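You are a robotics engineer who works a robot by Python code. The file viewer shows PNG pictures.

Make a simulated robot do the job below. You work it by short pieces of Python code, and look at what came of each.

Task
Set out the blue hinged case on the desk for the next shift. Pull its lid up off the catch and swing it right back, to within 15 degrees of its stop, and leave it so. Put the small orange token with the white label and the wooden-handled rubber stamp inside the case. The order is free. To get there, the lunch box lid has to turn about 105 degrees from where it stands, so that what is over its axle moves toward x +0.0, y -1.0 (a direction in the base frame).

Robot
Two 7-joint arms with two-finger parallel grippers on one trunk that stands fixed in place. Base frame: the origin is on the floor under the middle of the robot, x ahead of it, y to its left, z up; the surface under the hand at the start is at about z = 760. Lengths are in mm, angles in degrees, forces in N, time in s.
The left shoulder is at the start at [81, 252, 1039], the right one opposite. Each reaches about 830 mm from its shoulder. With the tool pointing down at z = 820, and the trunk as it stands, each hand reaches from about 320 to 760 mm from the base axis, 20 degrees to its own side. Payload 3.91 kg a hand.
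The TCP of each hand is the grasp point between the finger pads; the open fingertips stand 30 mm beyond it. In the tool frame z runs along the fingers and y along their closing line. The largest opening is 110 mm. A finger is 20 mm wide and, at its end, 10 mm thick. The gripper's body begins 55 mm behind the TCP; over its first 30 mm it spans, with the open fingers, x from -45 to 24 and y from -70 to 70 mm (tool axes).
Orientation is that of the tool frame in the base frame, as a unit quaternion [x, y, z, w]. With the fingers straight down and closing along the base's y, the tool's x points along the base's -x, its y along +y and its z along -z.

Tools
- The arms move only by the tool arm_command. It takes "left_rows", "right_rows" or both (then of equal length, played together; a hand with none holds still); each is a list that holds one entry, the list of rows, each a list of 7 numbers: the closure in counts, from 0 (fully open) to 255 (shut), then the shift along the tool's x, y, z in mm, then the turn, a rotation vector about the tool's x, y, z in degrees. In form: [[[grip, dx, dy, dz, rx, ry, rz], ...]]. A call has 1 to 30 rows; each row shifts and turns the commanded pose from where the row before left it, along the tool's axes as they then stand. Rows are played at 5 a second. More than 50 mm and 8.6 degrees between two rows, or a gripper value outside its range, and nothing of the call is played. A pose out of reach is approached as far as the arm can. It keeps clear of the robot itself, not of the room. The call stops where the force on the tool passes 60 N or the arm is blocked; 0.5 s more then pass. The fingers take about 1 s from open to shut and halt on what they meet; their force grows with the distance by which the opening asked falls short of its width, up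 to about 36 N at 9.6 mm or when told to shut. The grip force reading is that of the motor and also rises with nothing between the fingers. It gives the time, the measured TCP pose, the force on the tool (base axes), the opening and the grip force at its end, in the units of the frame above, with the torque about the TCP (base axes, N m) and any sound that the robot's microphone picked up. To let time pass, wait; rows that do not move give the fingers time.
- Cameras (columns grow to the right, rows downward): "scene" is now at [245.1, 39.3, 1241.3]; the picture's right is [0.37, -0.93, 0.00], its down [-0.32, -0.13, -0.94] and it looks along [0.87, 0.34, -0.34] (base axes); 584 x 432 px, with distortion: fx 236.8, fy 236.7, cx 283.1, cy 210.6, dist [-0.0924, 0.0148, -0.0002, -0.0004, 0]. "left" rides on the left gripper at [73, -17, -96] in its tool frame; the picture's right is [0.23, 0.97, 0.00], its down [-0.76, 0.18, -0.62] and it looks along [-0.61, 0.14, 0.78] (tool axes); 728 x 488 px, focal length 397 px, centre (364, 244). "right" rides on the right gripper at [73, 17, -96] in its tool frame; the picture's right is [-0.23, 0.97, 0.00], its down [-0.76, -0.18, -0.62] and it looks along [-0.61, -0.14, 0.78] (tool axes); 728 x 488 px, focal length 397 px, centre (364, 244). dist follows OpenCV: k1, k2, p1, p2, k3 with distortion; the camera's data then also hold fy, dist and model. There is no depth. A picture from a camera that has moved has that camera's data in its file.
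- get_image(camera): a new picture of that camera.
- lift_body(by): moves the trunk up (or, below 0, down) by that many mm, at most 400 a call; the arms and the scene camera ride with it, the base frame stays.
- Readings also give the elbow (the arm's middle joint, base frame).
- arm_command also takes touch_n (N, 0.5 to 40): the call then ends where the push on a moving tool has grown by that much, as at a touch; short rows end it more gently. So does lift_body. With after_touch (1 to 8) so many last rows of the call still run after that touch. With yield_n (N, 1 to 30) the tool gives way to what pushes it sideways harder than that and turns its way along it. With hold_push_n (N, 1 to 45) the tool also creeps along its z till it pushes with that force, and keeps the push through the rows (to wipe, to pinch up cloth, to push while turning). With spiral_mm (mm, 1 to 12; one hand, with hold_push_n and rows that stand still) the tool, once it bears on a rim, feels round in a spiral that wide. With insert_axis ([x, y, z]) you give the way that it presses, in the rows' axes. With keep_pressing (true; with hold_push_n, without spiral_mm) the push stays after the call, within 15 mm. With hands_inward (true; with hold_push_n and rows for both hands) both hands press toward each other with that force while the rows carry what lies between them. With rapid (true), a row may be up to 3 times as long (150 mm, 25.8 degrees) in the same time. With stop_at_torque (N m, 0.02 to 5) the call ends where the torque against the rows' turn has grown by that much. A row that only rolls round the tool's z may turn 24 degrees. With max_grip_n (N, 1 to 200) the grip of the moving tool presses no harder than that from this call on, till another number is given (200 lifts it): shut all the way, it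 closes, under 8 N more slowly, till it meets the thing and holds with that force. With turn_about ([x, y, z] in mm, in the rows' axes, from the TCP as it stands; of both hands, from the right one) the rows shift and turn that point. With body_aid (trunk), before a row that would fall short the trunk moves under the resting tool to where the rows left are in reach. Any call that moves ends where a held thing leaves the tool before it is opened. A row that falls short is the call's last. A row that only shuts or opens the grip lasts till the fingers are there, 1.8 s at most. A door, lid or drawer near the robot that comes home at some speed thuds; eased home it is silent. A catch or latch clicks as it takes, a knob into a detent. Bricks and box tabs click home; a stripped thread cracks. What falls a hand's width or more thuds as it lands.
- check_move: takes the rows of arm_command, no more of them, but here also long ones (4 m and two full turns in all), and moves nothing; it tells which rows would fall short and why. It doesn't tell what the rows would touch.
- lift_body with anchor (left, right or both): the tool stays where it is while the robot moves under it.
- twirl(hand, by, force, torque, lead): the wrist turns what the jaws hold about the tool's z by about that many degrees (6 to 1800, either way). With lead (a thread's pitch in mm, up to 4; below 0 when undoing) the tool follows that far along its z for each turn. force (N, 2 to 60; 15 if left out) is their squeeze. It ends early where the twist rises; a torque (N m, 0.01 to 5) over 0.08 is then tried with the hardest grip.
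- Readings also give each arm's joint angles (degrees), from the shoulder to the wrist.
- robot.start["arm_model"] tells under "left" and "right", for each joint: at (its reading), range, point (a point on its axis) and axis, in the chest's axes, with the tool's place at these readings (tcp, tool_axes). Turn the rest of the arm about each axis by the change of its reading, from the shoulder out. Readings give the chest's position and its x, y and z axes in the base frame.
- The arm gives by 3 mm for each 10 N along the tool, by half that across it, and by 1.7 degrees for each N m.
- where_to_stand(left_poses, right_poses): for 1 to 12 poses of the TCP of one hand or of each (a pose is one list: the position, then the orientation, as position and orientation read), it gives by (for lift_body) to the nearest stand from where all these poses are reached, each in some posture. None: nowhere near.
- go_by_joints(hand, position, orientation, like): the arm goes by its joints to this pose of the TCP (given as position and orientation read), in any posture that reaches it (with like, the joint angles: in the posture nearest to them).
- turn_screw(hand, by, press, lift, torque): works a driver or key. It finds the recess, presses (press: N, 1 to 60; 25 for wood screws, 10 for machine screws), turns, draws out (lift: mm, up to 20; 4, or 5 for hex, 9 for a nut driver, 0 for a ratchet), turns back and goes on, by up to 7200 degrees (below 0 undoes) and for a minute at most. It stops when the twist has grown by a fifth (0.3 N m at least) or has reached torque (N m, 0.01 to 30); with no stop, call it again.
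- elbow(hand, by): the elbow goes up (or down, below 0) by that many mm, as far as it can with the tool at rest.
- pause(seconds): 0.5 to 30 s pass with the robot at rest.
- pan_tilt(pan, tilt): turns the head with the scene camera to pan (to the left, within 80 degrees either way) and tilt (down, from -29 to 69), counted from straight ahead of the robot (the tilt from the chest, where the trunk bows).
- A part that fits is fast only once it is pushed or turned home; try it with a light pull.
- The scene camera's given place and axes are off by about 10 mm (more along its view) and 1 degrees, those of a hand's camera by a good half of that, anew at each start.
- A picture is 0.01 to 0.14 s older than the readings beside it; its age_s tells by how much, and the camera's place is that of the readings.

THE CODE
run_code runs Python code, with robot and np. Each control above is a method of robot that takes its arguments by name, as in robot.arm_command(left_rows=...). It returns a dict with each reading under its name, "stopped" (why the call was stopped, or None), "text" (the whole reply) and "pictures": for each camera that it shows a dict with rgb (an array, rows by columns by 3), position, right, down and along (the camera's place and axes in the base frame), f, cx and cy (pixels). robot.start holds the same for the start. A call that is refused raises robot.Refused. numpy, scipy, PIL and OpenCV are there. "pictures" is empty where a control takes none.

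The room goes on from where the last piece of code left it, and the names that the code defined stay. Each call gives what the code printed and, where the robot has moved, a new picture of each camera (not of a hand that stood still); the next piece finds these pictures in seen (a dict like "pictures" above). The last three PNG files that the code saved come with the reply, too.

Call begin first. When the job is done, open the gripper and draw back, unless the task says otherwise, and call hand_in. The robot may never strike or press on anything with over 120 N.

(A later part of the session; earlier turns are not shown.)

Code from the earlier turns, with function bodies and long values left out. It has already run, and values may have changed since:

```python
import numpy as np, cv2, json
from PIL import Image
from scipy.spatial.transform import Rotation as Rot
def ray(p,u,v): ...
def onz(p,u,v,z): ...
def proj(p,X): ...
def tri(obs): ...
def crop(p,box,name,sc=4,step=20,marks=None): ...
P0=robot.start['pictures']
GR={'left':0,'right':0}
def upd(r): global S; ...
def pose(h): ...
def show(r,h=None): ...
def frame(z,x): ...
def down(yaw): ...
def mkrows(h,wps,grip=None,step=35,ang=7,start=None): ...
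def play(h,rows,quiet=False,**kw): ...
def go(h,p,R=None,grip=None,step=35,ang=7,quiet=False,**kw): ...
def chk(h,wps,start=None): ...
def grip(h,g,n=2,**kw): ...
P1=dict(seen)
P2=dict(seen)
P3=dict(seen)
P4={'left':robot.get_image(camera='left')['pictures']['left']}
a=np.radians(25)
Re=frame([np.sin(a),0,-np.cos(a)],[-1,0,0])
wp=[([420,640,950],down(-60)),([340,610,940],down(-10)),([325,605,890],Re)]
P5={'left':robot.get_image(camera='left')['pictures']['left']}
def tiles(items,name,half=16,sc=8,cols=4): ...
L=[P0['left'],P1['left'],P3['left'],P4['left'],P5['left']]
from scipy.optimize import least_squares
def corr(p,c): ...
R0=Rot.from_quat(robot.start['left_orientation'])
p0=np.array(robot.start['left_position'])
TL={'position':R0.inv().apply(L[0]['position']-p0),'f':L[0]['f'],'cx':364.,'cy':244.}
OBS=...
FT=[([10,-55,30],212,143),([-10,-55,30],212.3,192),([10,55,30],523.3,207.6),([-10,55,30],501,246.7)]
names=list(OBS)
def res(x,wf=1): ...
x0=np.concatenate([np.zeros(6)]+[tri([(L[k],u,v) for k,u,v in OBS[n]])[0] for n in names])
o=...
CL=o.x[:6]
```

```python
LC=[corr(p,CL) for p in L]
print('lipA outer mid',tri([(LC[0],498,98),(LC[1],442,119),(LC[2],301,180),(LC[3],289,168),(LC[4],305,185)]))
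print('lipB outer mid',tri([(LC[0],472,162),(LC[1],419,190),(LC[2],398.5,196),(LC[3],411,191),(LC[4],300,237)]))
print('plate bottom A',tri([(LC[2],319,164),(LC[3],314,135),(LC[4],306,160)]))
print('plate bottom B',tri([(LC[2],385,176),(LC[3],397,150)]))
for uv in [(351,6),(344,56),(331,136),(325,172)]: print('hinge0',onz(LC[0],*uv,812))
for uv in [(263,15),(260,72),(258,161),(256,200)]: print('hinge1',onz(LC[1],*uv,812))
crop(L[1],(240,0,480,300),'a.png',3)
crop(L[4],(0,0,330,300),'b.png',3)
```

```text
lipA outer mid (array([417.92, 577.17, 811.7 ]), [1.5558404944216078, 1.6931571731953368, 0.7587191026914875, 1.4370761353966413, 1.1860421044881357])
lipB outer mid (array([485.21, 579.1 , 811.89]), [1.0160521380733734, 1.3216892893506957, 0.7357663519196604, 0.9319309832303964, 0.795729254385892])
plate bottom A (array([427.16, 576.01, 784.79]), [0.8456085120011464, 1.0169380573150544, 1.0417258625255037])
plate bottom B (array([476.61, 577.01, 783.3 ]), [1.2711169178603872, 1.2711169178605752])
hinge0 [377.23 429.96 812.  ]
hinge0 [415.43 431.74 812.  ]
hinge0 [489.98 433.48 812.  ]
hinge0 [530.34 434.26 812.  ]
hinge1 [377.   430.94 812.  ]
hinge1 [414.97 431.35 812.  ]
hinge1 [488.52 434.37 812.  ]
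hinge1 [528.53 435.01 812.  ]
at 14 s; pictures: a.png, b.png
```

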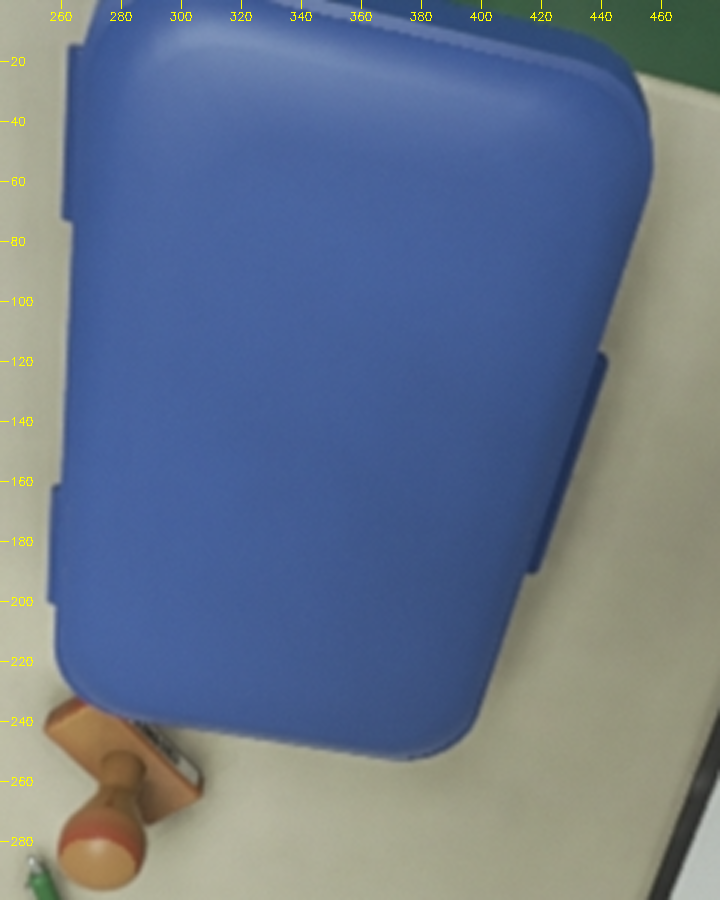

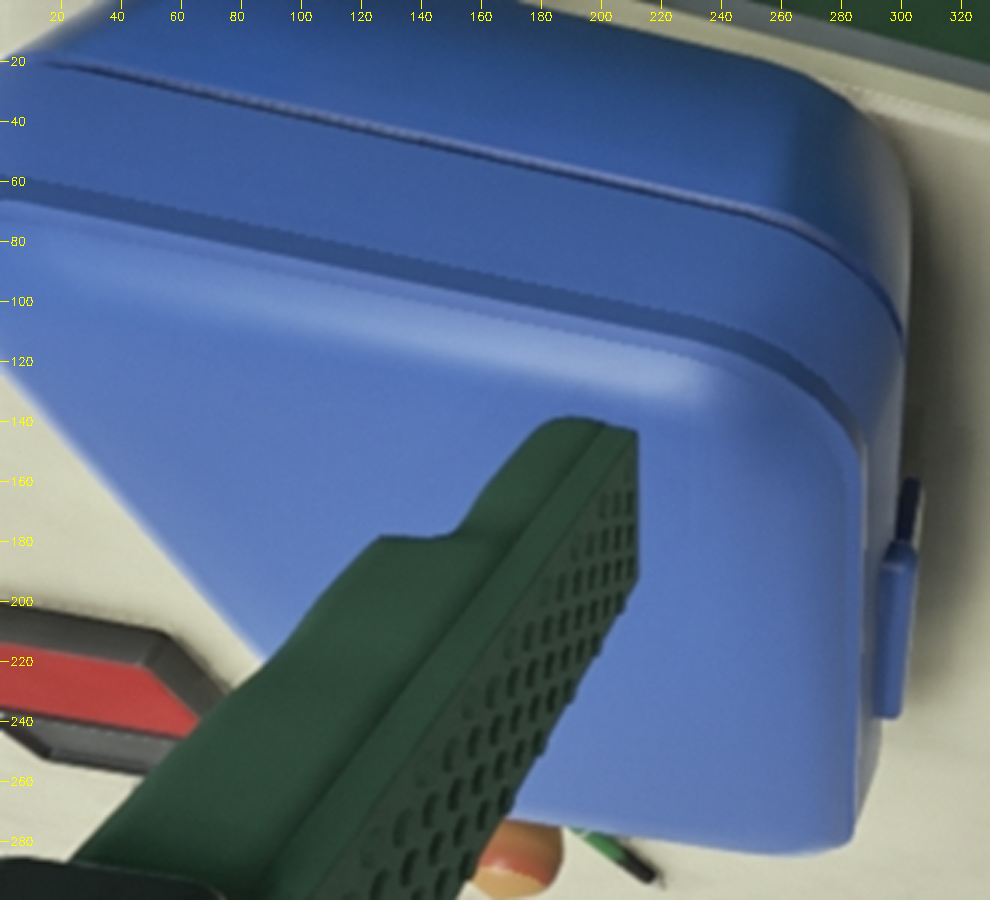

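```python
YAW=1.6
ex=np.array([np.cos(np.radians(YAW)),np.sin(np.radians(YAW)),0]);ey=np.array([-ex[1],ex[0],0]);ez=np.array([0,0,1.])
def rrect(c,l,w,r,z,n=8):
    pts=[]
    for sx,sy,a0 in[(1,1,0),(-1,1,90),(-1,-1,180),(1,-1,270)]:
        for a in np.radians(np.linspace(a0,a0+90,n)):
            pts.append(np.array([c[0],c[1],z])+ex*(sx*(l/2-r)+r*np.cos(a))+ey*(sy*(w/2-r)+r*np.sin(a)))
    return np.array(pts+[pts[0]])
def overlay(p,lines,box,name,sc=3,ret=False):
    x0,y0,x1,y1=box
    im=cv2.resize(np.ascontiguousarray(p['rgb'][y0:y1,x0:x1]),None,fx=sc,fy=sc,interpolation=cv2.INTER_CUBIC)
    im=np.clip(255*(im/255.)**0.75,0,255).astype(np.uint8)
    for ln in lines:
        m=(proj(p,ln)-[x0,y0]+.5)*sc
        cv2.polylines(im,[np.round(m).astype(np.int32)],False,(255,255,0),1)
    if ret: return im
    Image.fromarray(im).save(name)
def lineYZ(obs):
    # line along ex: returns its ey and z coordinates
    A=[];b=[]
    for p,u,v in obs:
        o,d=ray(p,u,v);n=np.cross(d,ex);n/=np.linalg.norm(n);A.append([n@ey,n@ez]);b.append(n@o)
    A=np.array(A);b=np.array(b);x=np.linalg.lstsq(A,b,rcond=None)[0]
    X=ex*(ex@[451.5,578,0])+ey*x[0]+ez*x[1]
    return X,A@x-b
print('seam',lineYZ([(LC[2],260,172),(LC[2],430,201),(LC[3],250,155.5),(LC[3],450,192),(LC[4],299,130)]))
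print('crease',lineYZ([(LC[2],260,195),(LC[2],430,224),(LC[3],250,193.5),(LC[3],450,228),(LC[4],288,200)]))
print('bottom',lineYZ([(LC[2],270,154),(LC[2],420,181),(LC[3],260,106),(LC[3],450,143)]))
C=[453.5,504.5]
lines=[rrect(C,204,134,22,806),rrect(C,204,134,22,828),rrect(C,200,130,22,762)]
overlay(LC[3],lines,(170,70,530,330),'a.png');overlay(LC[4],lines,(0,0,330,300),'b.png');overlay(LC[0],lines,(290,0,560,280),'c.png')
```

```text
seam (array([451.64, 573.11, 803.83]), array([ 0.21,  0.46, -0.11, -0.26, -0.36]))
crease (array([451.7 , 570.9 , 827.49]), array([-0.61, -1.16,  0.63,  0.34,  0.98]))
bottom (array([451.87, 564.89, 759.1 ]), array([ 0.08, -0.08, -0.1 ,  0.1 ]))
at 14 s; pictures: a.png, b.png, c.png
```

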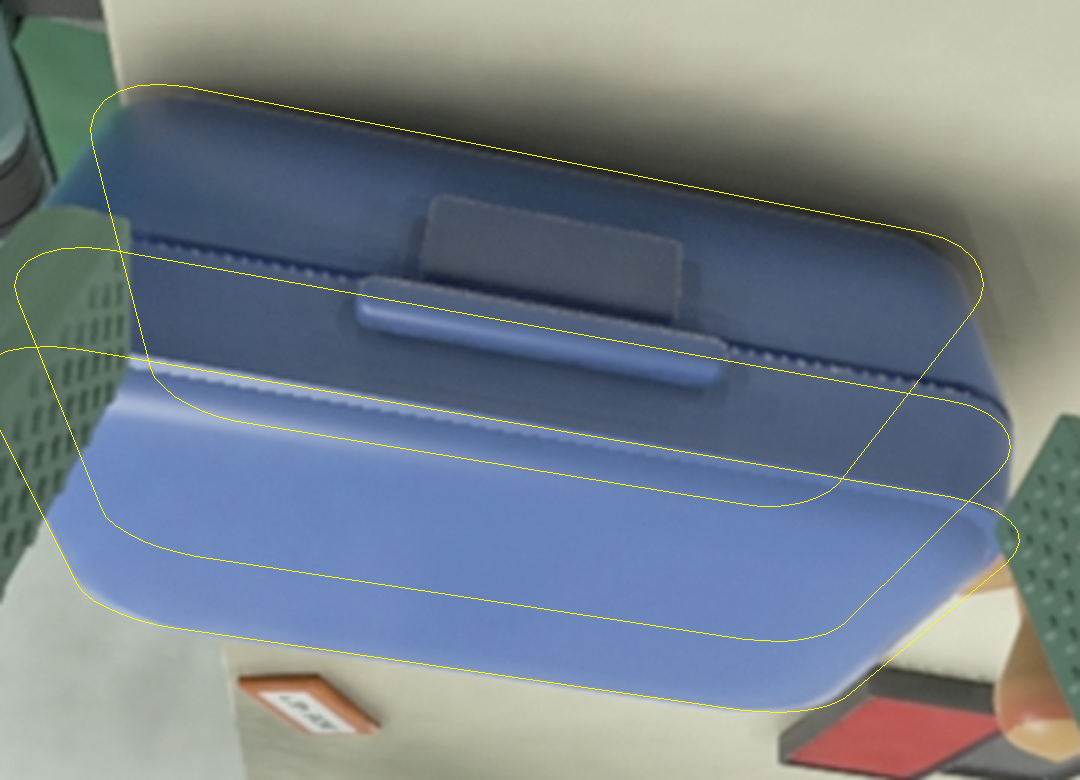

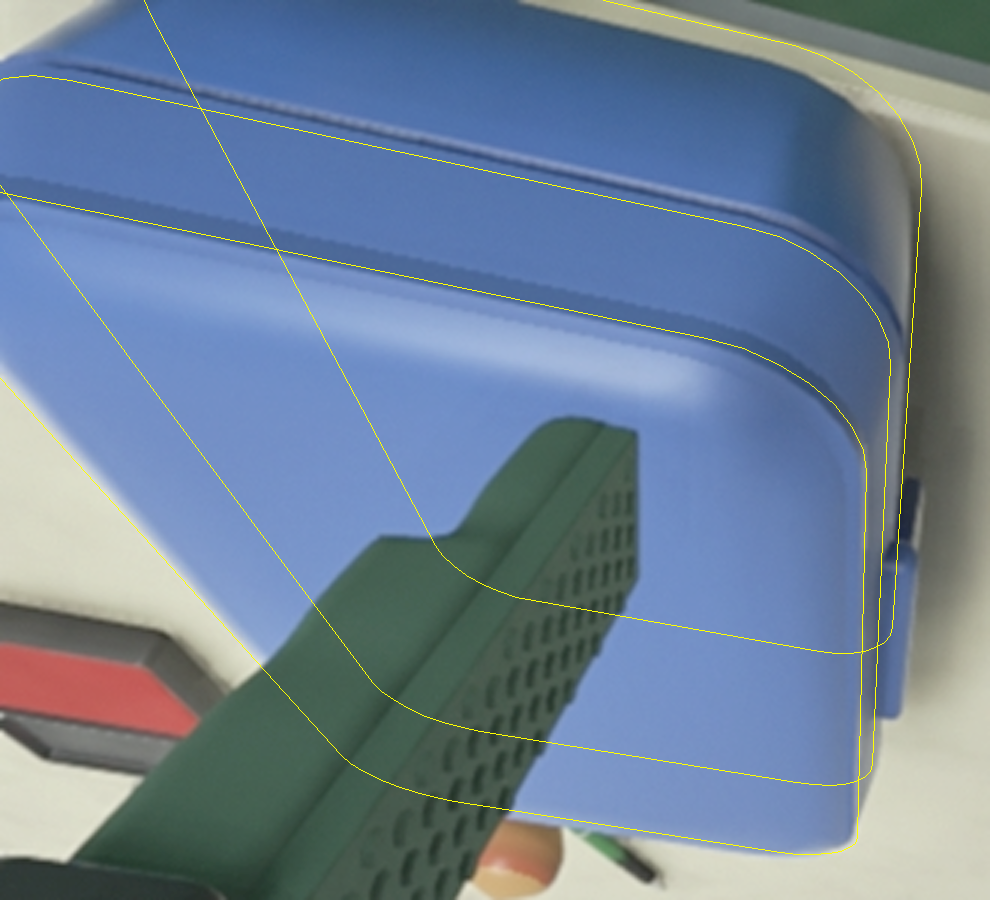

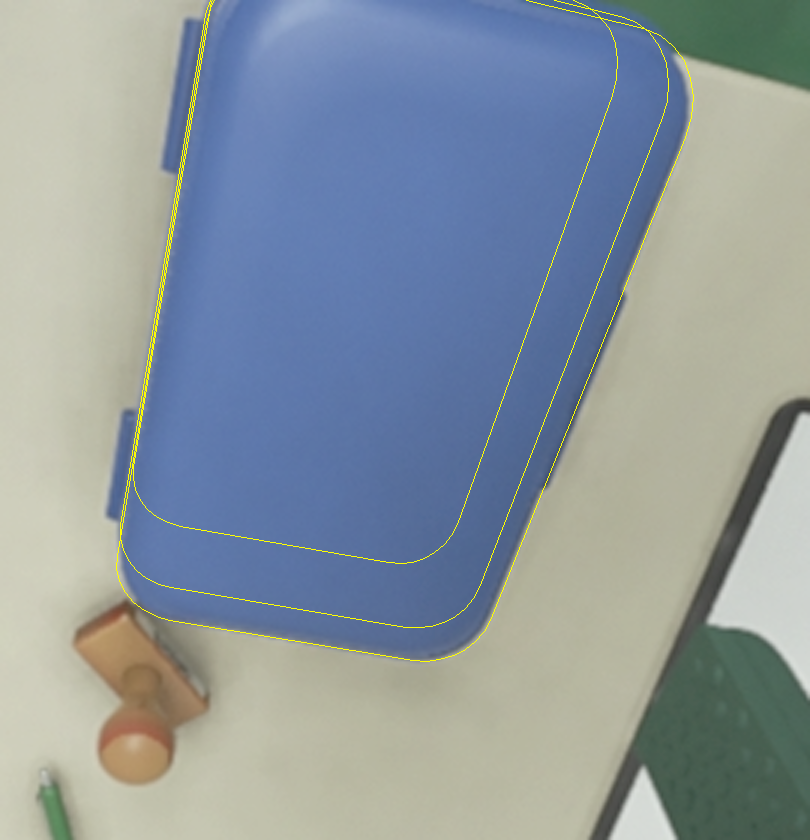

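```python
H=np.array([455.6,433.,804.])   # hinge axis point, in the lip's middle plane
LIP=np.array([451.6,576.,811.5])
print((LIP-H)@ex,(LIP-H)@ey)
def Rphi(phi):
    a=np.radians(phi); z=-ey*np.cos(a)-ez*np.sin(a); x=-ey*np.sin(a)+ez*np.cos(a)
    return frame(z,x)
print(Rphi(45).as_matrix(), down(-90+YAW).as_matrix(), Rphi(90).as_matrix())
```

```text
-0.005646122691067495 143.05593300566494
[[ 0.02 -1.    0.02]
 [-0.71 -0.03 -0.71]
 [ 0.71 -0.   -0.71]] [[-0.03  1.    0.  ]
 [ 1.    0.03  0.  ]
 [ 0.    0.   -1.  ]] [[ 0.03 -1.    0.  ]
 [-1.   -0.03 -0.  ]
 [ 0.   -0.   -1.  ]]
at 14 s; pictures: none, as the robot has not moved
```

```python
def Rphi(phi,s=1):
    a=np.radians(phi); z=-ey*np.cos(a)-ez*np.sin(a); x=s*(ey*np.sin(a)-ez*np.cos(a))
    return frame(z,x)
def lidrot(th): return Rot.from_rotvec(ex*np.radians(th))
def pinch(phi,s=1,gap=1.0,zc=812):
    R=Rphi(phi,s); corner=H+ey*(140+gap)+ez*(zc-H[2])
    return corner-R.apply([-10*s,0,30]),R
def arc(p,R,th): return H+lidrot(th).apply(p-H), lidrot(th)*R
for s_ in(1,-1):
  for phi in(30,45,60):
    p,R=pinch(phi,s_)
    print('==',s_,phi,p,arc(p,R,110)[0])
    wp=[([340,620,950],down(0)),([440,640,930],Rphi(80,s_)),(p+[0,30,30],R),(p,R)]+[arc(p,R,t) for t in range(10,121,10)]
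    chk('left',wp)
```

```text
== 1 30 [450.8  604.91 818.34] [457.62 360.73 960.7 ]
left hand would fall short: row 3, 4, 16 (row 3: joint 5, 6 at its end (1 is at the shoulder); short by 18.0 mm and 11.0 degrees; another posture of the arm reaches the last pose; with body_aid the robot looks for a place from which the rows are in reach)
== 1 45 [450.87 602.22 826.14] [457.8  354.33 955.5 ]
left hand would fall short: row 15, 16 (row 15: joint 2, 6 at its end (1 is at the shoulder); short by 8.0 mm and 3.0 degrees; another posture of the arm reaches the last pose; with body_aid the robot looks for a place from which the rows are in reach)
== 1 60 [451.   597.6  832.98] [457.93 349.48 948.82]
left hand would fall short: row 14, 15, 16 (row 14: joint 2, 6 at its end (1 is at the shoulder); short by 10.0 mm and 3.0 degrees; another posture of the arm reaches the last pose; with body_aid the robot looks for a place from which the rows are in reach)
== -1 30 [450.8  604.91 818.34] [457.62 360.73 960.7 ]
left hand would fall short: row 4, 5, 17 (row 4: joint 5, 6 at its end (1 is at the shoulder); short by 18.0 mm and 11.0 degrees; another posture of the arm reaches the last pose; with body_aid the robot looks for a place from which the rows are in reach)
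== -1 45 [450.87 602.22 826.14] [457.8  354.33 955.5 ]
left hand would fall short: row 16, 17 (row 16: joint 2, 6 at its end (1 is at the shoulder); short by 8.0 mm and 3.0 degrees; another posture of the arm reaches the last pose; with body_aid the robot looks for a place from which the rows are in reach)
== -1 60 [451.   597.6  832.98] [457.93 349.48 948.82]
left hand would fall short: row 15, 16, 17 (row 15: joint 2, 6 at its end (1 is at the shoulder); short by 10.0 mm and 3.0 degrees; another posture of the arm reaches the last pose; with body_aid the robot looks for a place from which the rows are in reach)
at 14 s; pictures: scene
```

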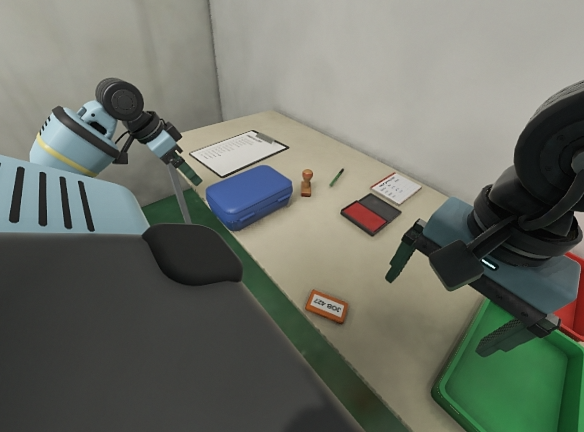

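```python
pp,Rp=pinch(45,1,gap=1.0)
pre=pp+ey*25+ez*10
wp=[([340,620,950],down(0)),([440,640,930],Rphi(80,1)),(pp+[0,35,45],Rp)]
r=play('left',mkrows('left',wp))
r=go('left',pre,Rp,grip=50,step=15)
r=grip('left',50,3)
def pic(h='left'):
    p=robot.get_image(camera=h)['pictures'][h]
    return corr(p,CL) if h=='left' else p
def box(c,dx,dy,dz):
    c=np.array(c,float);Lns=[]
    for sz in(-1,1):
        Lns.append([c+ex*a*dx/2+ey*b*dy/2+ez*sz*dz/2 for a,b in[(1,1),(-1,1),(-1,-1),(1,-1),(1,1)]])
    for a,b in[(1,1),(-1,1),(-1,-1),(1,-1)]:
        Lns.append([c+ex*a*dx/2+ey*b*dy/2+ez*sz*dz/2 for sz in(-1,1)])
    return [np.array(l) for l in Lns]
q=pic(); P6=q
C=[453.5,504.7]
overlay(q,box(LIP,67.5,6,9)+[rrect(C,205,137,22,804)],(150,60,560,340),'a.png',2)
```

```text
left p [450.4 638.2 870.5] x [-0.02  0.71 -0.7 ] z [ 0.02 -0.7  -0.71] F [-0.3, 0.1, 0.0] T [-0.01, -0.01, 0.0] open 109.9 gf 0.0 q [-48.7, 113.5, 58.0, 27.4, 148.8, -110.1, -126.5] elb [235.8, 546.1, 1041.4]
t 18.8 stopped None []
left p [450.6 627.2 835.5] x [-0.02  0.7  -0.71] z [ 0.01 -0.71 -0.71] F [-0.9, -0.2, 0.2] T [0.04, -0.02, 0.0] open 88.1 gf 0.0 q [-52.5, 111.9, 58.2, 32.8, 150.7, -104.7, -126.8] elb [228.3, 550.2, 1031.2]
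t 19.7 stopped None []
left p [450.5 627.3 835.9] x [-0.02  0.7  -0.71] z [ 0.02 -0.71 -0.7 ] F [-0.5, -0.7, 0.0] T [0.04, 0.02, 0.01] open 88.1 gf 0.0 q [-52.4, 111.8, 58.2, 32.9, 150.6, -104.6, -126.7] elb [229.6, 550.7, 1027.5]
t 20.3 stopped None []
at 20 s; pictures: scene, left, a.png
```

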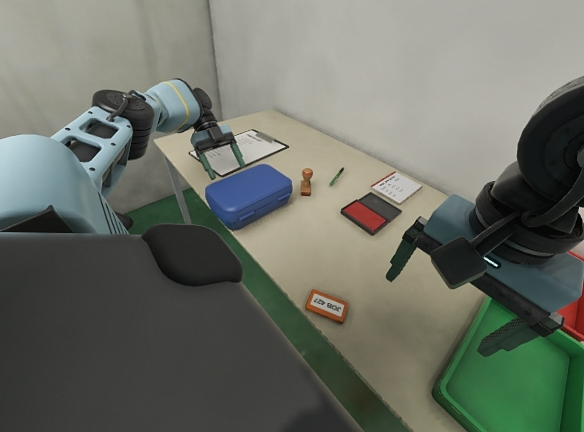

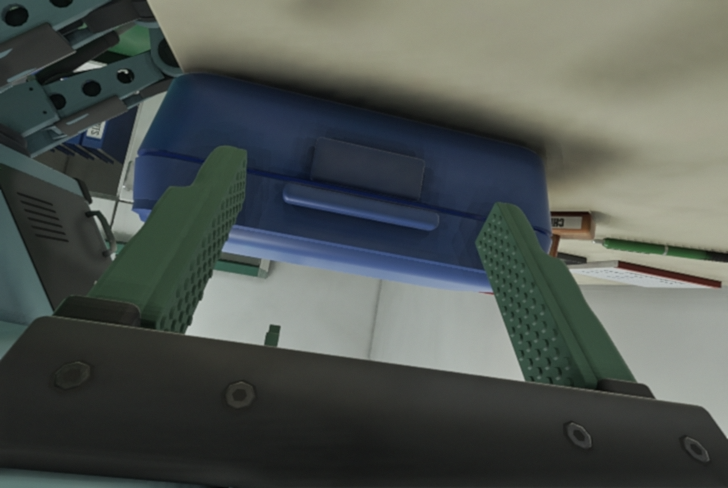

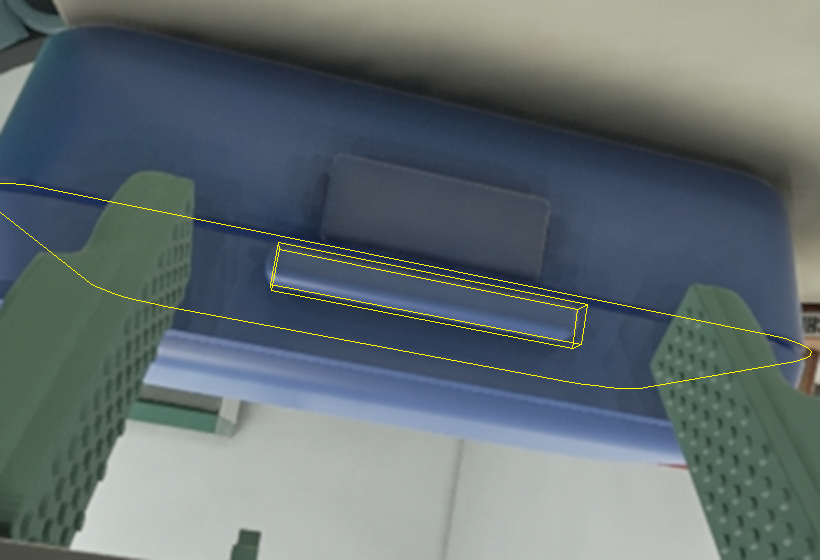

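```python
pp=pp-ex*0.5
r=go('left',pp+ey*8,Rp,step=8)
r=play('left',mkrows('left',[(pp-ey*3,Rp)],step=1.0),touch_n=2.0)
def corner():
    p,R=pose('left'); c=p+R.apply([-10,0,30]); return np.array([(c-H)@ex,(c-H)@ey,c[2]])
print(corner()); print(r['text'][:600])
```

```text
left p [451.5 608.3 826.9] x [-0.01  0.71 -0.71] z [ 0.02 -0.71 -0.71] F [-1.4, 0.2, -0.2] T [0.0, 0.0, -0.01] open 88.1 gf 0.1 q [-49.5, 107.7, 58.1, 43.6, 148.8, -98.6, -123.2] elb [209.0, 562.0, 1031.0]
t 21.3 stopped None []
left p [449.9 599.8 827.4] x [-0.02  0.71 -0.7 ] z [ 0.02 -0.7  -0.71] F [-0.7, -0.2, -0.1] T [-0.02, -0.04, -0.01] open 88.1 gf 0.0 q [-47.6, 105.9, 57.9, 48.6, 147.1, -96.5, -120.6] elb [197.0, 561.8, 1037.6]
t 23.7 stopped None []
[ -1.   138.66 813.16]
time: 23.7
left_position: [449.9, 599.8, 827.4]
left_orientation: [0.645, 0.663, -0.265, 0.274]
left_ft_force: [-0.7, -0.2, -0.1]
left_torque: [-0.02, -0.04, -0.01]
left_opening: 88.1
left_finger_force: 0.0
left_joint angles: [-47.6, 105.9, 57.9, 48.6, 147.1, -96.5, -120.6]
left_elbow: [197.0, 561.8, 1037.6]
right_position: [419.5, 39.7, 959.4]
right_orientation: [0.0, 1.0, 0.0, 0.001]
right_ft_force: [0.3, 0.0, -1.2]
right_torque: [-0.04, 0.04, -0.04]
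right_opening: 110.1
right_finger_force: 0.0
right_joint angles: [140.2, 7.7, -87.6, 99.0, -73.2, 91.9, -88.0]
right_elbow: [400.7, -266.1, 113
at 24 s; pictures: scene, left
```

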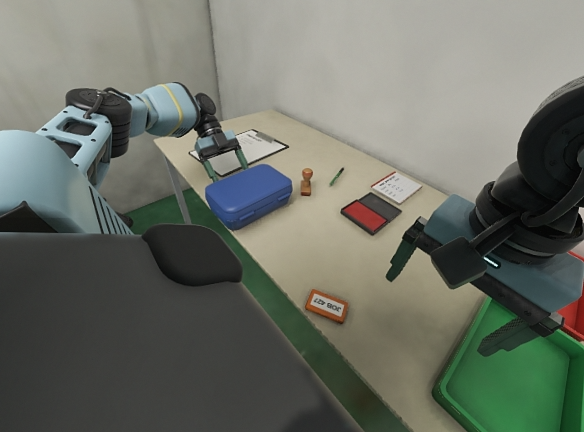

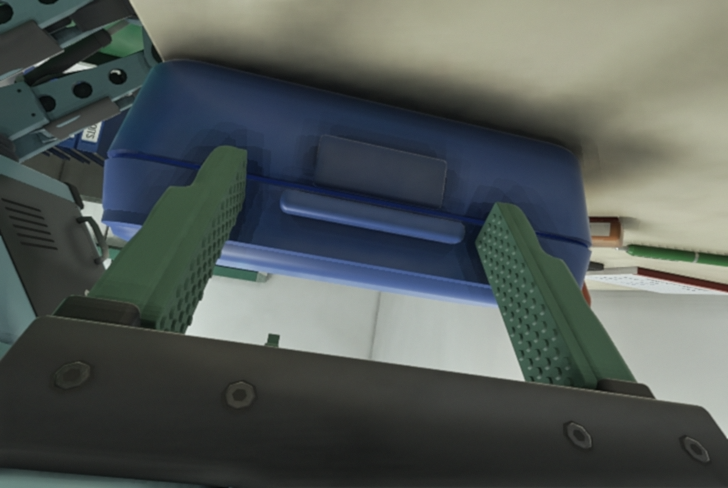

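```python
q=pic(); P7=q
p,R=pose('left')
fing=[np.array([p+R.apply([x,y,z]) for x,z in[(10,0),(10,30),(-10,30),(-10,0)]]) for y in(-44,44)]
overlay(q,box(LIP,67.5,6,9)+[rrect(C,205,137,22,804)]+fing,(190,100,540,320),'a.png',3)
sa=P2['scene']['rgb'].astype(int); sb=seen['scene']['rgb'].astype(int)
print(seen['scene']['position'],P2['scene']['position'],seen['scene']['along'],P2['scene']['along'])
im=np.hstack([cv2.resize(x[150:250,190:330].astype(np.uint8),None,fx=4,fy=4,interpolation=cv2.INTER_CUBIC) for x in(sa,sb)])
Image.fromarray(im).save('b.png')
```

```text
[ 207.    72.7 1198.4] [ 206.2   72.7 1201.8] [ 0.48  0.57 -0.67] [ 0.48  0.57 -0.67]
at 24 s; pictures: a.png, b.png
```

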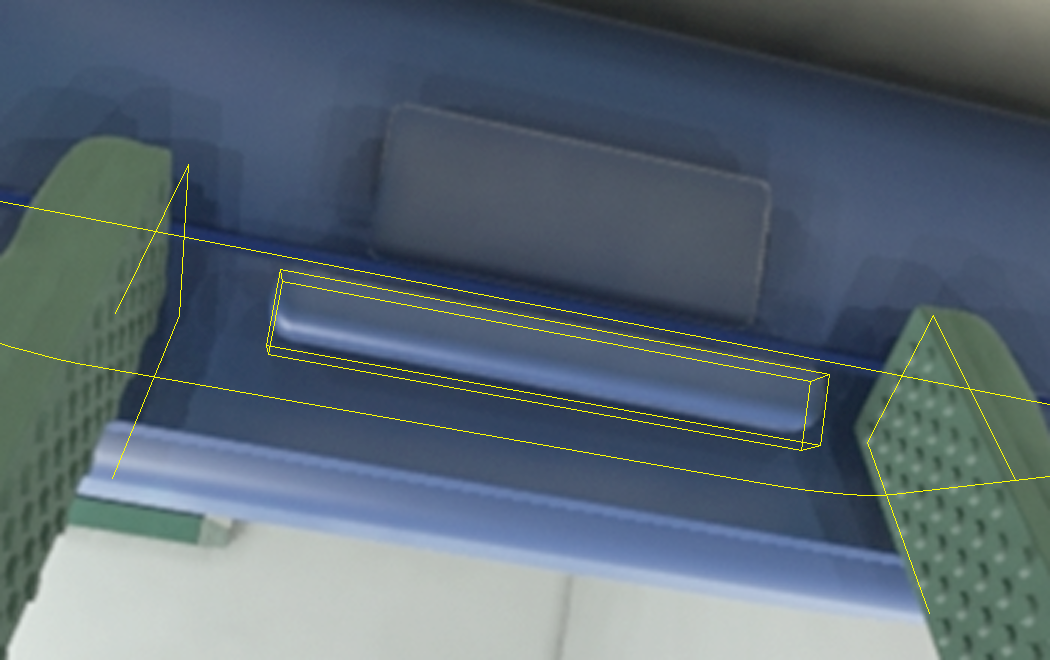

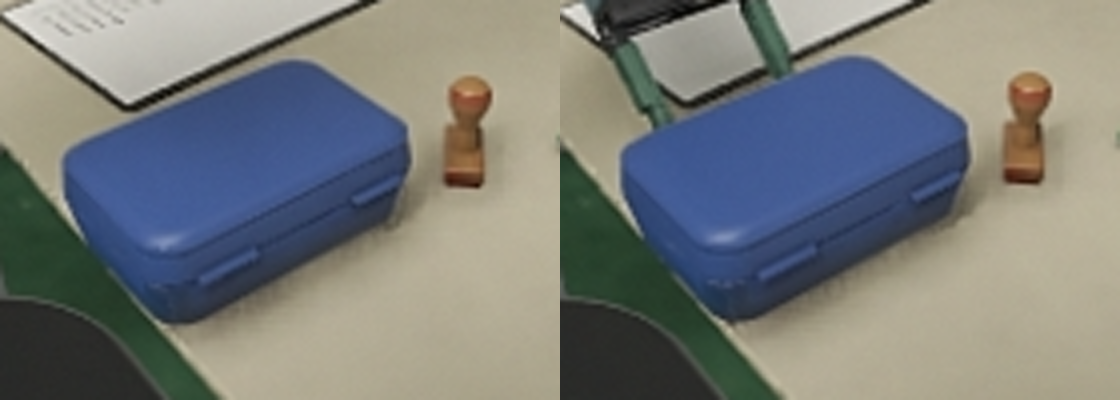

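```python
p,R=pose('left')
rows=mkrows('left',[(p-ey*4,R)],step=0.5)
r=play('left',rows,touch_n=1.5)
print(corner())
r=upd(robot.pause(seconds=0.6)); show(r,'left'); print(corner())
q=pic(); P8=q
overlay(q,box(LIP,67.5,6,9)+[rrect(C,205,137,22,804)],(190,100,540,320),'a.png',3)
```

```text
left p [449.3 599.7 826. ] x [-0.02  0.71 -0.7 ] z [ 0.02 -0.7  -0.71] F [0.1, 0.0, -0.7] T [0.03, -0.01, 0.0] open 88.1 gf 0.1 q [-47.4, 105.7, 57.9, 49.2, 147.0, -96.1, -120.3] elb [195.5, 568.2, 1040.8]
t 25.6 stopped stopped in row 7 (left hand): the force on the tool changed by as much as was asked; the commanded pose now lies on the row's line, as far along as the tool got []
[ -1.66 138.59 811.73]
left p [449.3 599.6 826. ] x [-0.02  0.71 -0.7 ] z [ 0.02 -0.7  -0.71] F [0.6, -0.7, -0.5] T [0.0, 0.03, -0.02] open 88.1 gf 0.1 q [-47.4, 105.7, 57.9, 49.2, 147.0, -96.1, -120.3] elb [195.5, 568.2, 1040.8]
t 26.2 stopped None []
[ -1.67 138.49 811.73]
at 26 s; pictures: scene, a.png
```

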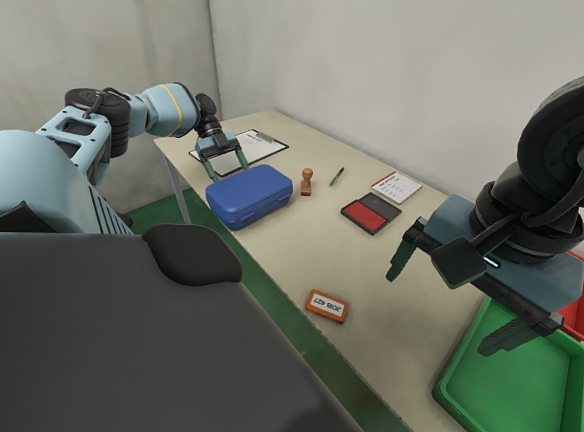

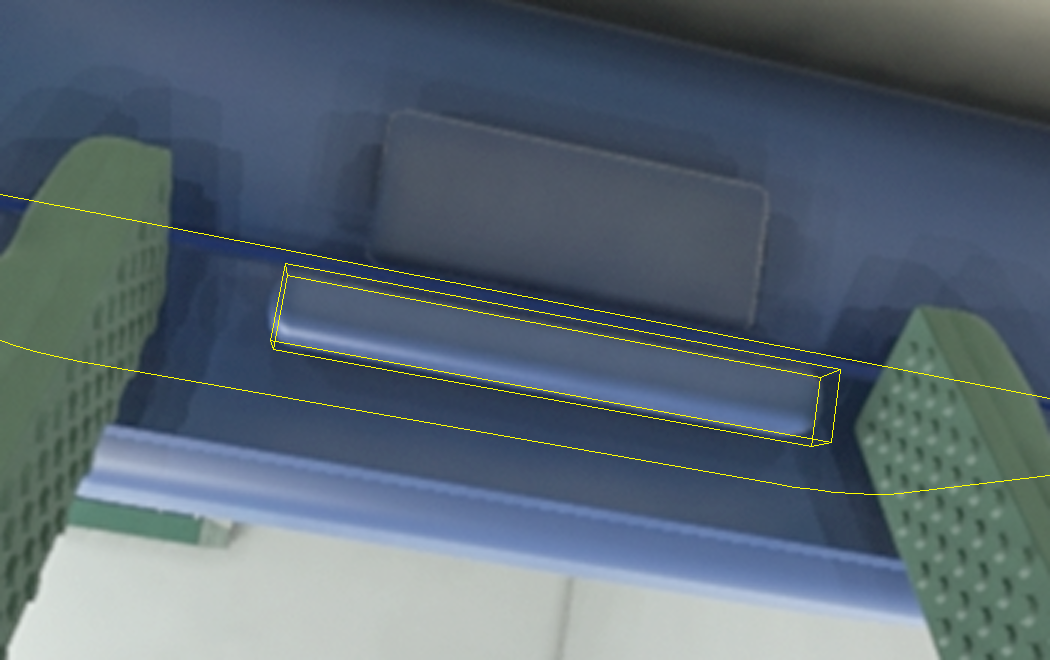

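```python
def rel(h,d,rv=(0,0,0),n=1,hold=3,grip=None,quiet=False,**kw):
    p,R=pose(h); g=GR[h] if grip is None else grip
    rows=mkrows(h,[(p+np.array(d,float),Rot.from_rotvec(np.radians(rv))*R)],grip=g,step=max(1e-3,np.linalg.norm(d)/n+1e-6),ang=max(1e-3,np.linalg.norm(rv)/n+1e-6))
    rows+=[[g,0,0,0,0,0,0]]*hold
    return play(h,rows,quiet=quiet,**kw)
for i in range(3):
    r=rel('left',-ey*0.8,hold=4,quiet=True); print(corner(),r['left_ft_force'],r['left_torque'],r['stopped'])
    if r['left_ft_force'][1]>2.5: break
q=pic(); P9=q
overlay(q,box(LIP,67.5,6,9)+[rrect(C,205,137,22,804)],(190,100,540,320),'a.png',3)
```

```text
[ -1.31 136.88 810.13] [0.9, 0.1, 0.4] [0.02, -0.01, -0.02] None
[ -1.47 135.97 810.36] [-0.3, 0.4, 1.1] [0.01, 0.01, 0.01] None
[ -1.44 135.98 810.33] [0.0, 0.3, 0.7] [0.02, -0.04, 0.01] None
at 29 s; pictures: scene, a.png
```

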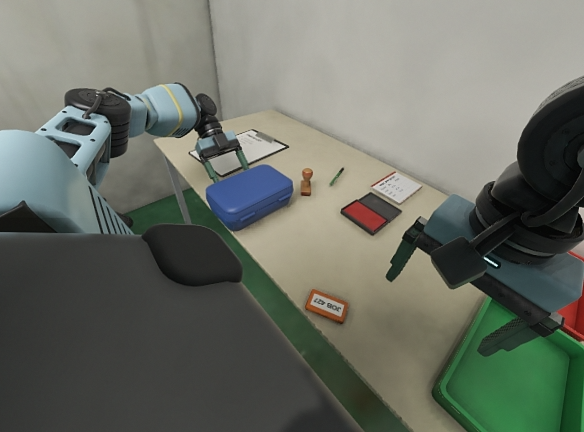

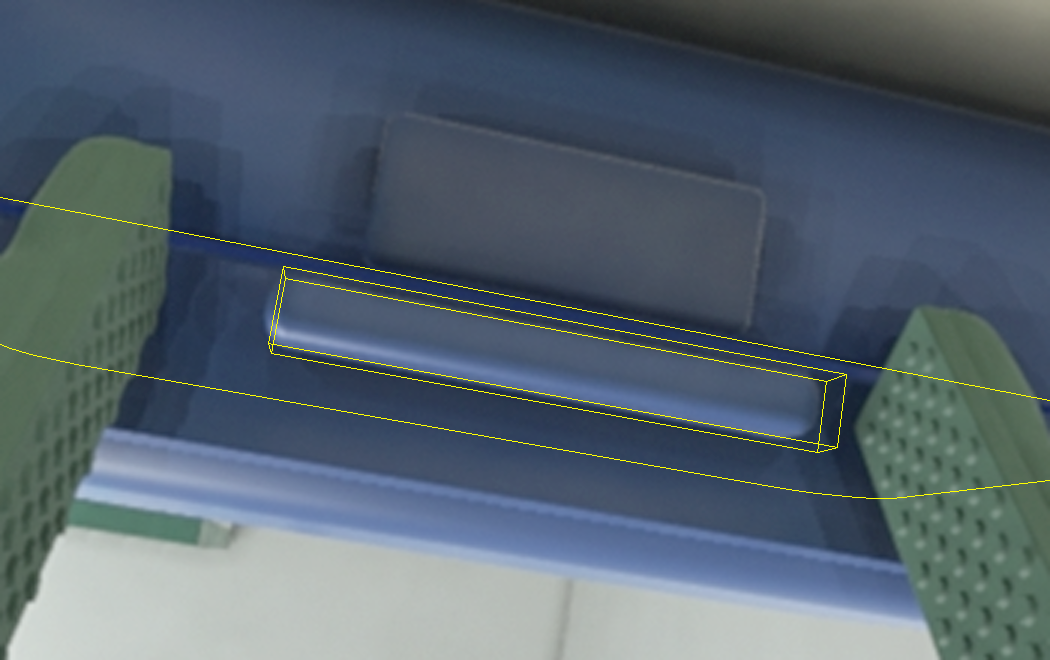

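```python
def shift(a,b,box):
    x0,y0,x1,y1=box
    A=cv2.cvtColor(np.ascontiguousarray(a),cv2.COLOR_RGB2GRAY).astype(np.float32)[y0:y1,x0:x1]
    B=cv2.cvtColor(np.ascontiguousarray(b),cv2.COLOR_RGB2GRAY).astype(np.float32)[y0:y1,x0:x1]
    W=np.eye(2,3,dtype=np.float32)
    cc,W=cv2.findTransformECC(A,B,W,cv2.MOTION_TRANSLATION,(3,200,1e-6),None,3)
    return W[:,2],round(cc,3)
a=P2['scene']['rgb'];b=seen['scene']['rgb']
for n,bx in [('case near',(215,205,260,240)),('case far',(268,180,298,210)),('stamp',(298,165,320,200)),('pad',(335,190,400,240)),('token',(300,285,355,330))]:
    print(n,shift(a,b,bx))
for n,bx in [('plate L',(270,125,330,225)),('plate R',(420,150,470,250)),('caseR',(560,130,590,200)),('caseL',(125,50,200,130)),('pen',(600,210,700,300)),('edge',(120,0,200,45))]:
    print(n,shift(P7['rgb'],P9['rgb'],bx))
```

```text
case near (array([ 0.17, -0.  ], dtype=float32), 0.994)
case far (array([ 0.64, -0.24], dtype=float32), 0.988)
stamp (array([-0.07, -0.74], dtype=float32), 0.992)
pad (array([ 0.17, -0.82], dtype=float32), 0.997)
token (array([-0.02, -0.56], dtype=float32), 0.996)
plate L (array([-1.62,  2.67], dtype=float32), 0.998)
plate R (array([-1.67,  2.45], dtype=float32), 0.987)
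caseR (array([-1.34,  2.18], dtype=float32), 0.981)
caseL (array([-1.42,  0.93], dtype=float32), 0.875)
pen (array([2.47, 0.76], dtype=float32), 0.983)
edge (array([-2.63,  1.31], dtype=float32), 0.985)
at 29 s; pictures: none, as the robot has not moved
```

```python
r=rel('left',ey*1.0+ex*2.8+ez*1.5,n=2,hold=3); print(corner())
r=grip('left',75,2); 
q=pic(); crop(q,(190,100,540,320),'a.png',3)
```

```text
left p [453.  596.9 827.5] x [-0.02  0.71 -0.7 ] z [ 0.02 -0.7  -0.71] F [0.4, 0.5, -0.1] T [-0.02, 0.02, 0.0] open 88.1 gf 0.0 q [-47.4, 106.2, 57.9, 48.8, 147.2, -96.3, -120.1] elb [202.4, 567.4, 1036.8]
t 30.5 stopped None []
[  1.99 135.69 813.22]
left p [453.  597.  827.5] x [-0.02  0.71 -0.7 ] z [ 0.02 -0.7  -0.71] F [0.4, -0.7, -0.4] T [0.0, 0.03, 0.01] open 78.1 gf 0.0 q [-47.4, 106.2, 57.9, 48.8, 147.2, -96.3, -120.1] elb [201.0, 566.8, 1037.5]
t 31.3 stopped None []
at 31 s; pictures: scene, left, a.png
```

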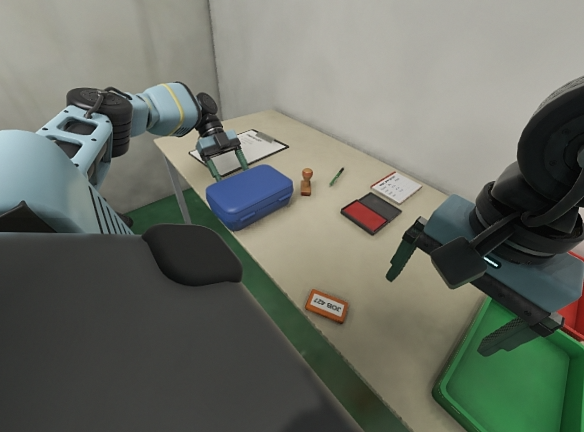

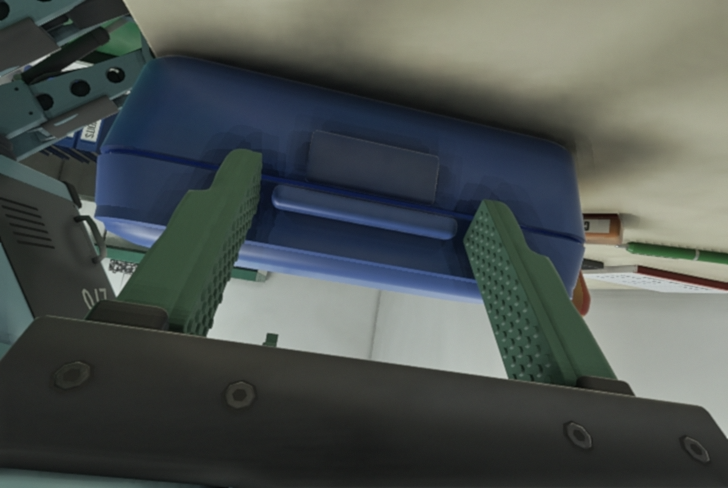

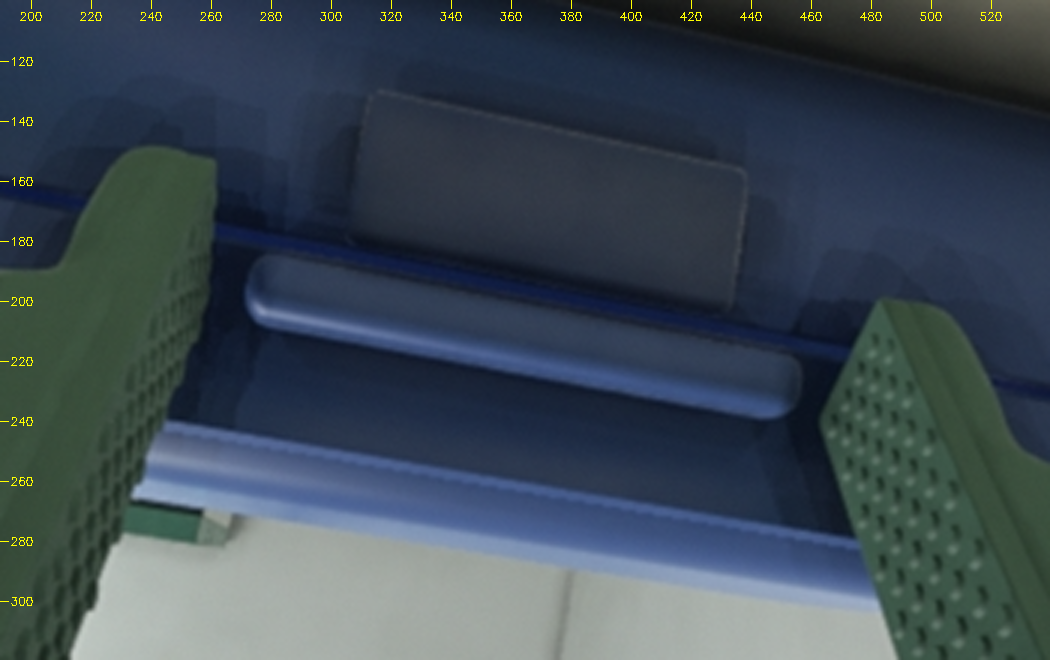

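```python
r=grip('left',130,5,max_grip_n=20)
r=upd(robot.pause(seconds=0.6)); show(r,'left'); print(corner())
q=pic(); P10=q; crop(q,(190,100,540,320),'a.png',3)
```

```text
left p [452.9 596.9 827.5] x [-0.02  0.71 -0.7 ] z [ 0.02 -0.7  -0.71] F [-0.6, -0.2, 0.4] T [0.02, -0.02, -0.03] open 70.0 gf 17.5 q [-47.4, 106.2, 57.9, 48.8, 147.2, -96.3, -120.1] elb [201.0, 566.8, 1037.5]
t 33.1 stopped None []
left p [452.9 596.9 827.5] x [-0.02  0.71 -0.7 ] z [ 0.02 -0.7  -0.71] F [-0.1, 1.0, -0.4] T [-0.02, -0.02, 0.0] open 70.0 gf 17.6 q [-47.4, 106.2, 57.9, 48.8, 147.2, -96.3, -120.1] elb [201.0, 566.8, 1037.5]
t 33.7 stopped None []
[  1.89 135.7  813.22]
at 34 s; pictures: scene, left, a.png
```

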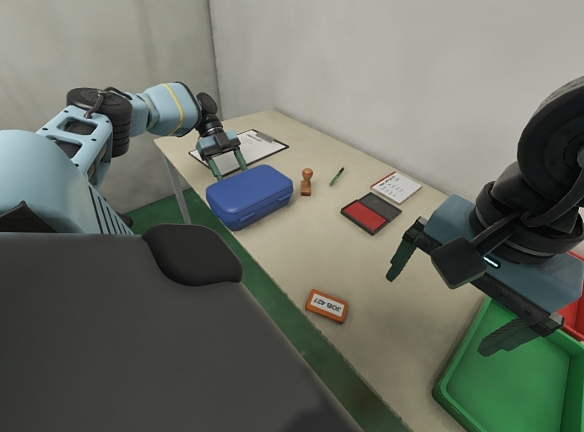

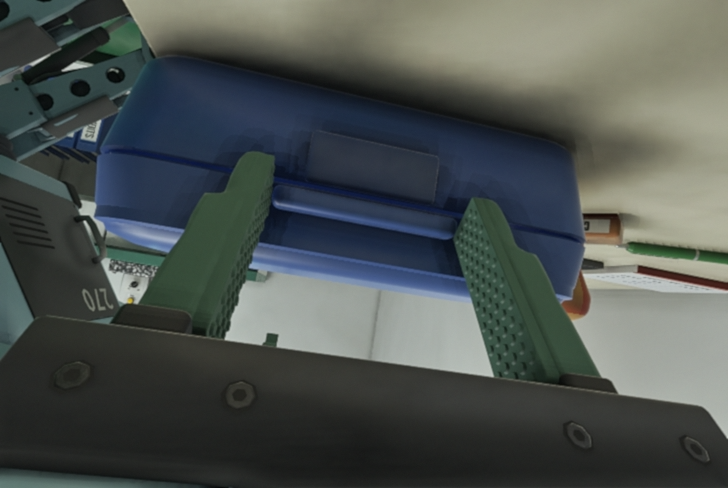

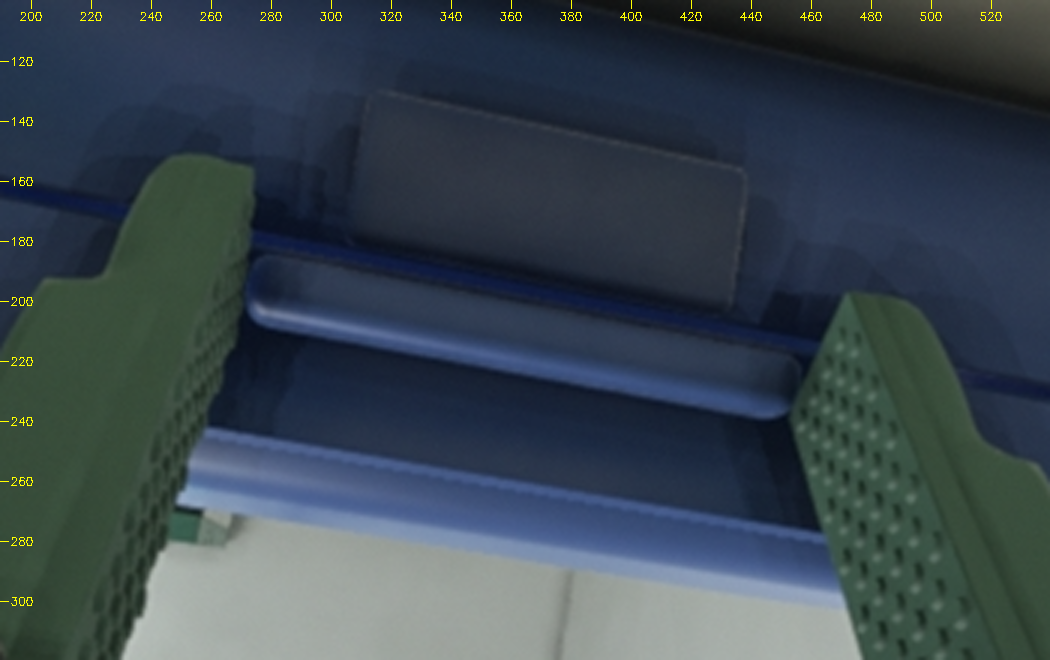

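```python
H=H-ey*3.5
TH=0
def swing(d,n=None,tool=None,hold=3,piv=None,**kw):
    global TH
    p,R=pose('left'); n=n or max(1,int(np.ceil(abs(d)/2)))
    tool=d if tool is None else tool
    c=p+R.apply([-8,0,28]); hh=H if piv is None else piv
    wps=[]
    for k in range(1,n+1):
        ck=hh+lidrot(d*k/n).apply(c-hh); Rk=lidrot(tool*k/n)*R
        wps.append((ck-Rk.apply([-8,0,28]),Rk))
    rows=mkrows('left',wps,step=45,ang=8)+[[GR['left'],0,0,0,0,0,0]]*hold
    r=play('left',rows,**kw); TH+=d
    return r
r=swing(3,n=4,hold=4); print(corner())
q=pic(); P11=q; crop(q,(90,30,620,320),'a.png',2)
```

```text
left p [453.2 595.8 837. ] x [-0.02  0.74 -0.67] z [ 0.02 -0.67 -0.74] F [0.4, -0.1, -0.7] T [0.03, -0.02, -0.02] open 70.0 gf 18.3 q [-43.7, 104.6, 57.8, 52.6, 142.8, -94.9, -117.1] elb [189.8, 567.0, 1043.8]
t 35.4 stopped None []
[  2.17 138.84 821.32]
at 35 s; pictures: scene, left, a.png
```

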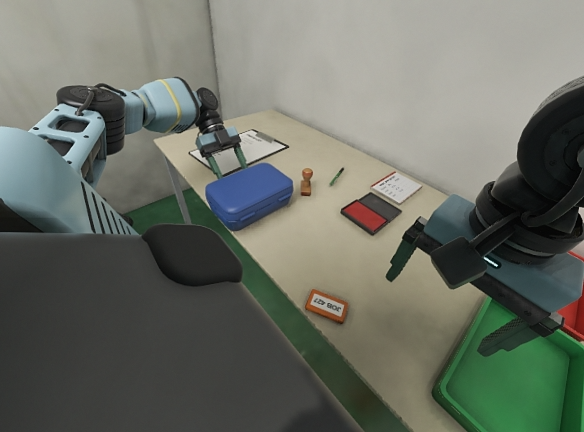

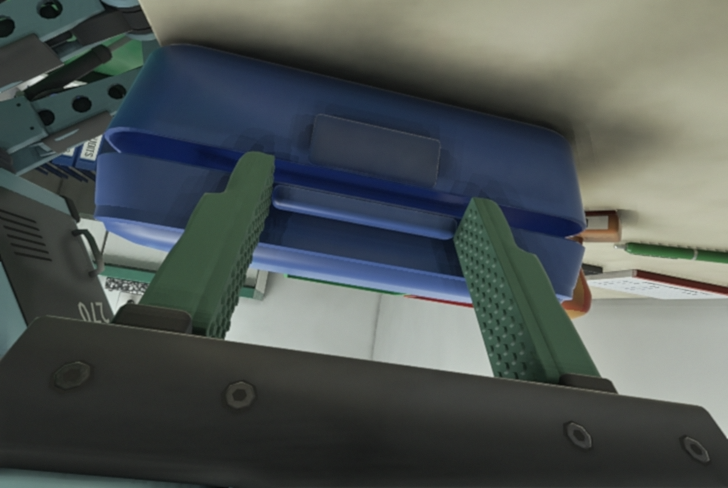

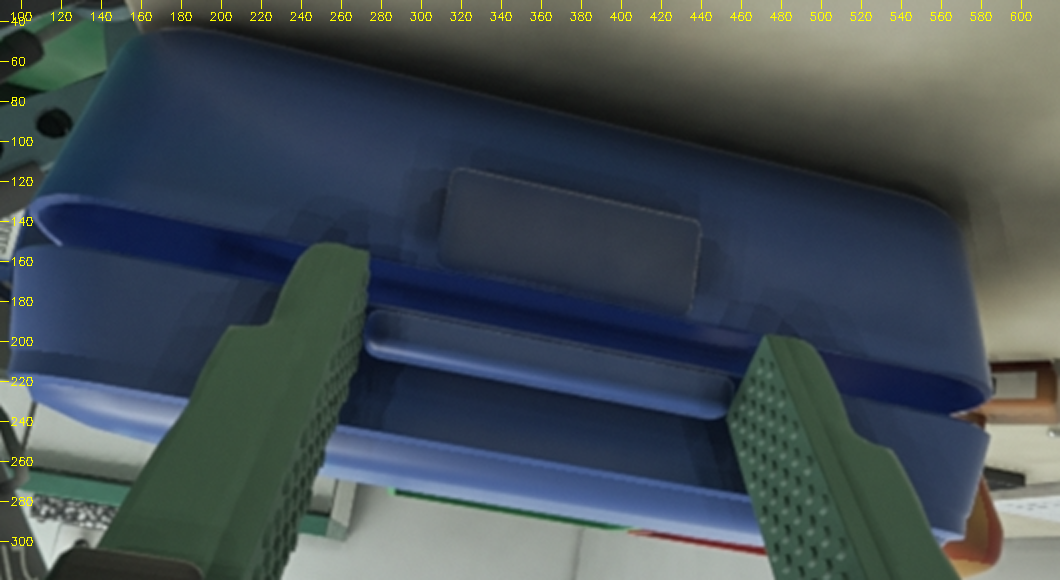

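```python
r=swing(9,n=6,hold=3); print([l for l in r['text'].split('\n') if ':' not in l or 'sound' in l])
r=swing(13,n=7,hold=3)
def cangle():
    c=corner(); return np.degrees(np.arctan2(c[2]-H[2],c[1])), np.hypot(c[1],c[2]-H[2]), c[0]
print(cangle())
```

```text
left p [452.7 589.3 861.7] x [-0.02  0.84 -0.54] z [ 0.02 -0.54 -0.84] F [0.1, -0.3, -1.2] T [0.06, 0.03, 0.05] open 70.0 gf 17.6 q [-33.5, 100.4, 58.3, 64.5, 129.2, -92.4, -106.2] elb [166.0, 575.0, 1053.1]
t 37.3 stopped None []
[]
left p [454.3 572.  895.6] x [-0.03  0.94 -0.34] z [ 0.01 -0.34 -0.94] F [-0.1, -0.6, -0.2] T [0.0, -0.04, -0.01] open 69.9 gf 18.0 q [-24.2, 97.7, 59.9, 78.2, 113.3, -93.5, -92.3] elb [146.8, 579.7, 1057.5]
t 39.4 stopped None []
(np.float64(28.473989299808157), np.float64(139.90917274880627), np.float64(2.600014079860343))
at 39 s; pictures: scene, left
```

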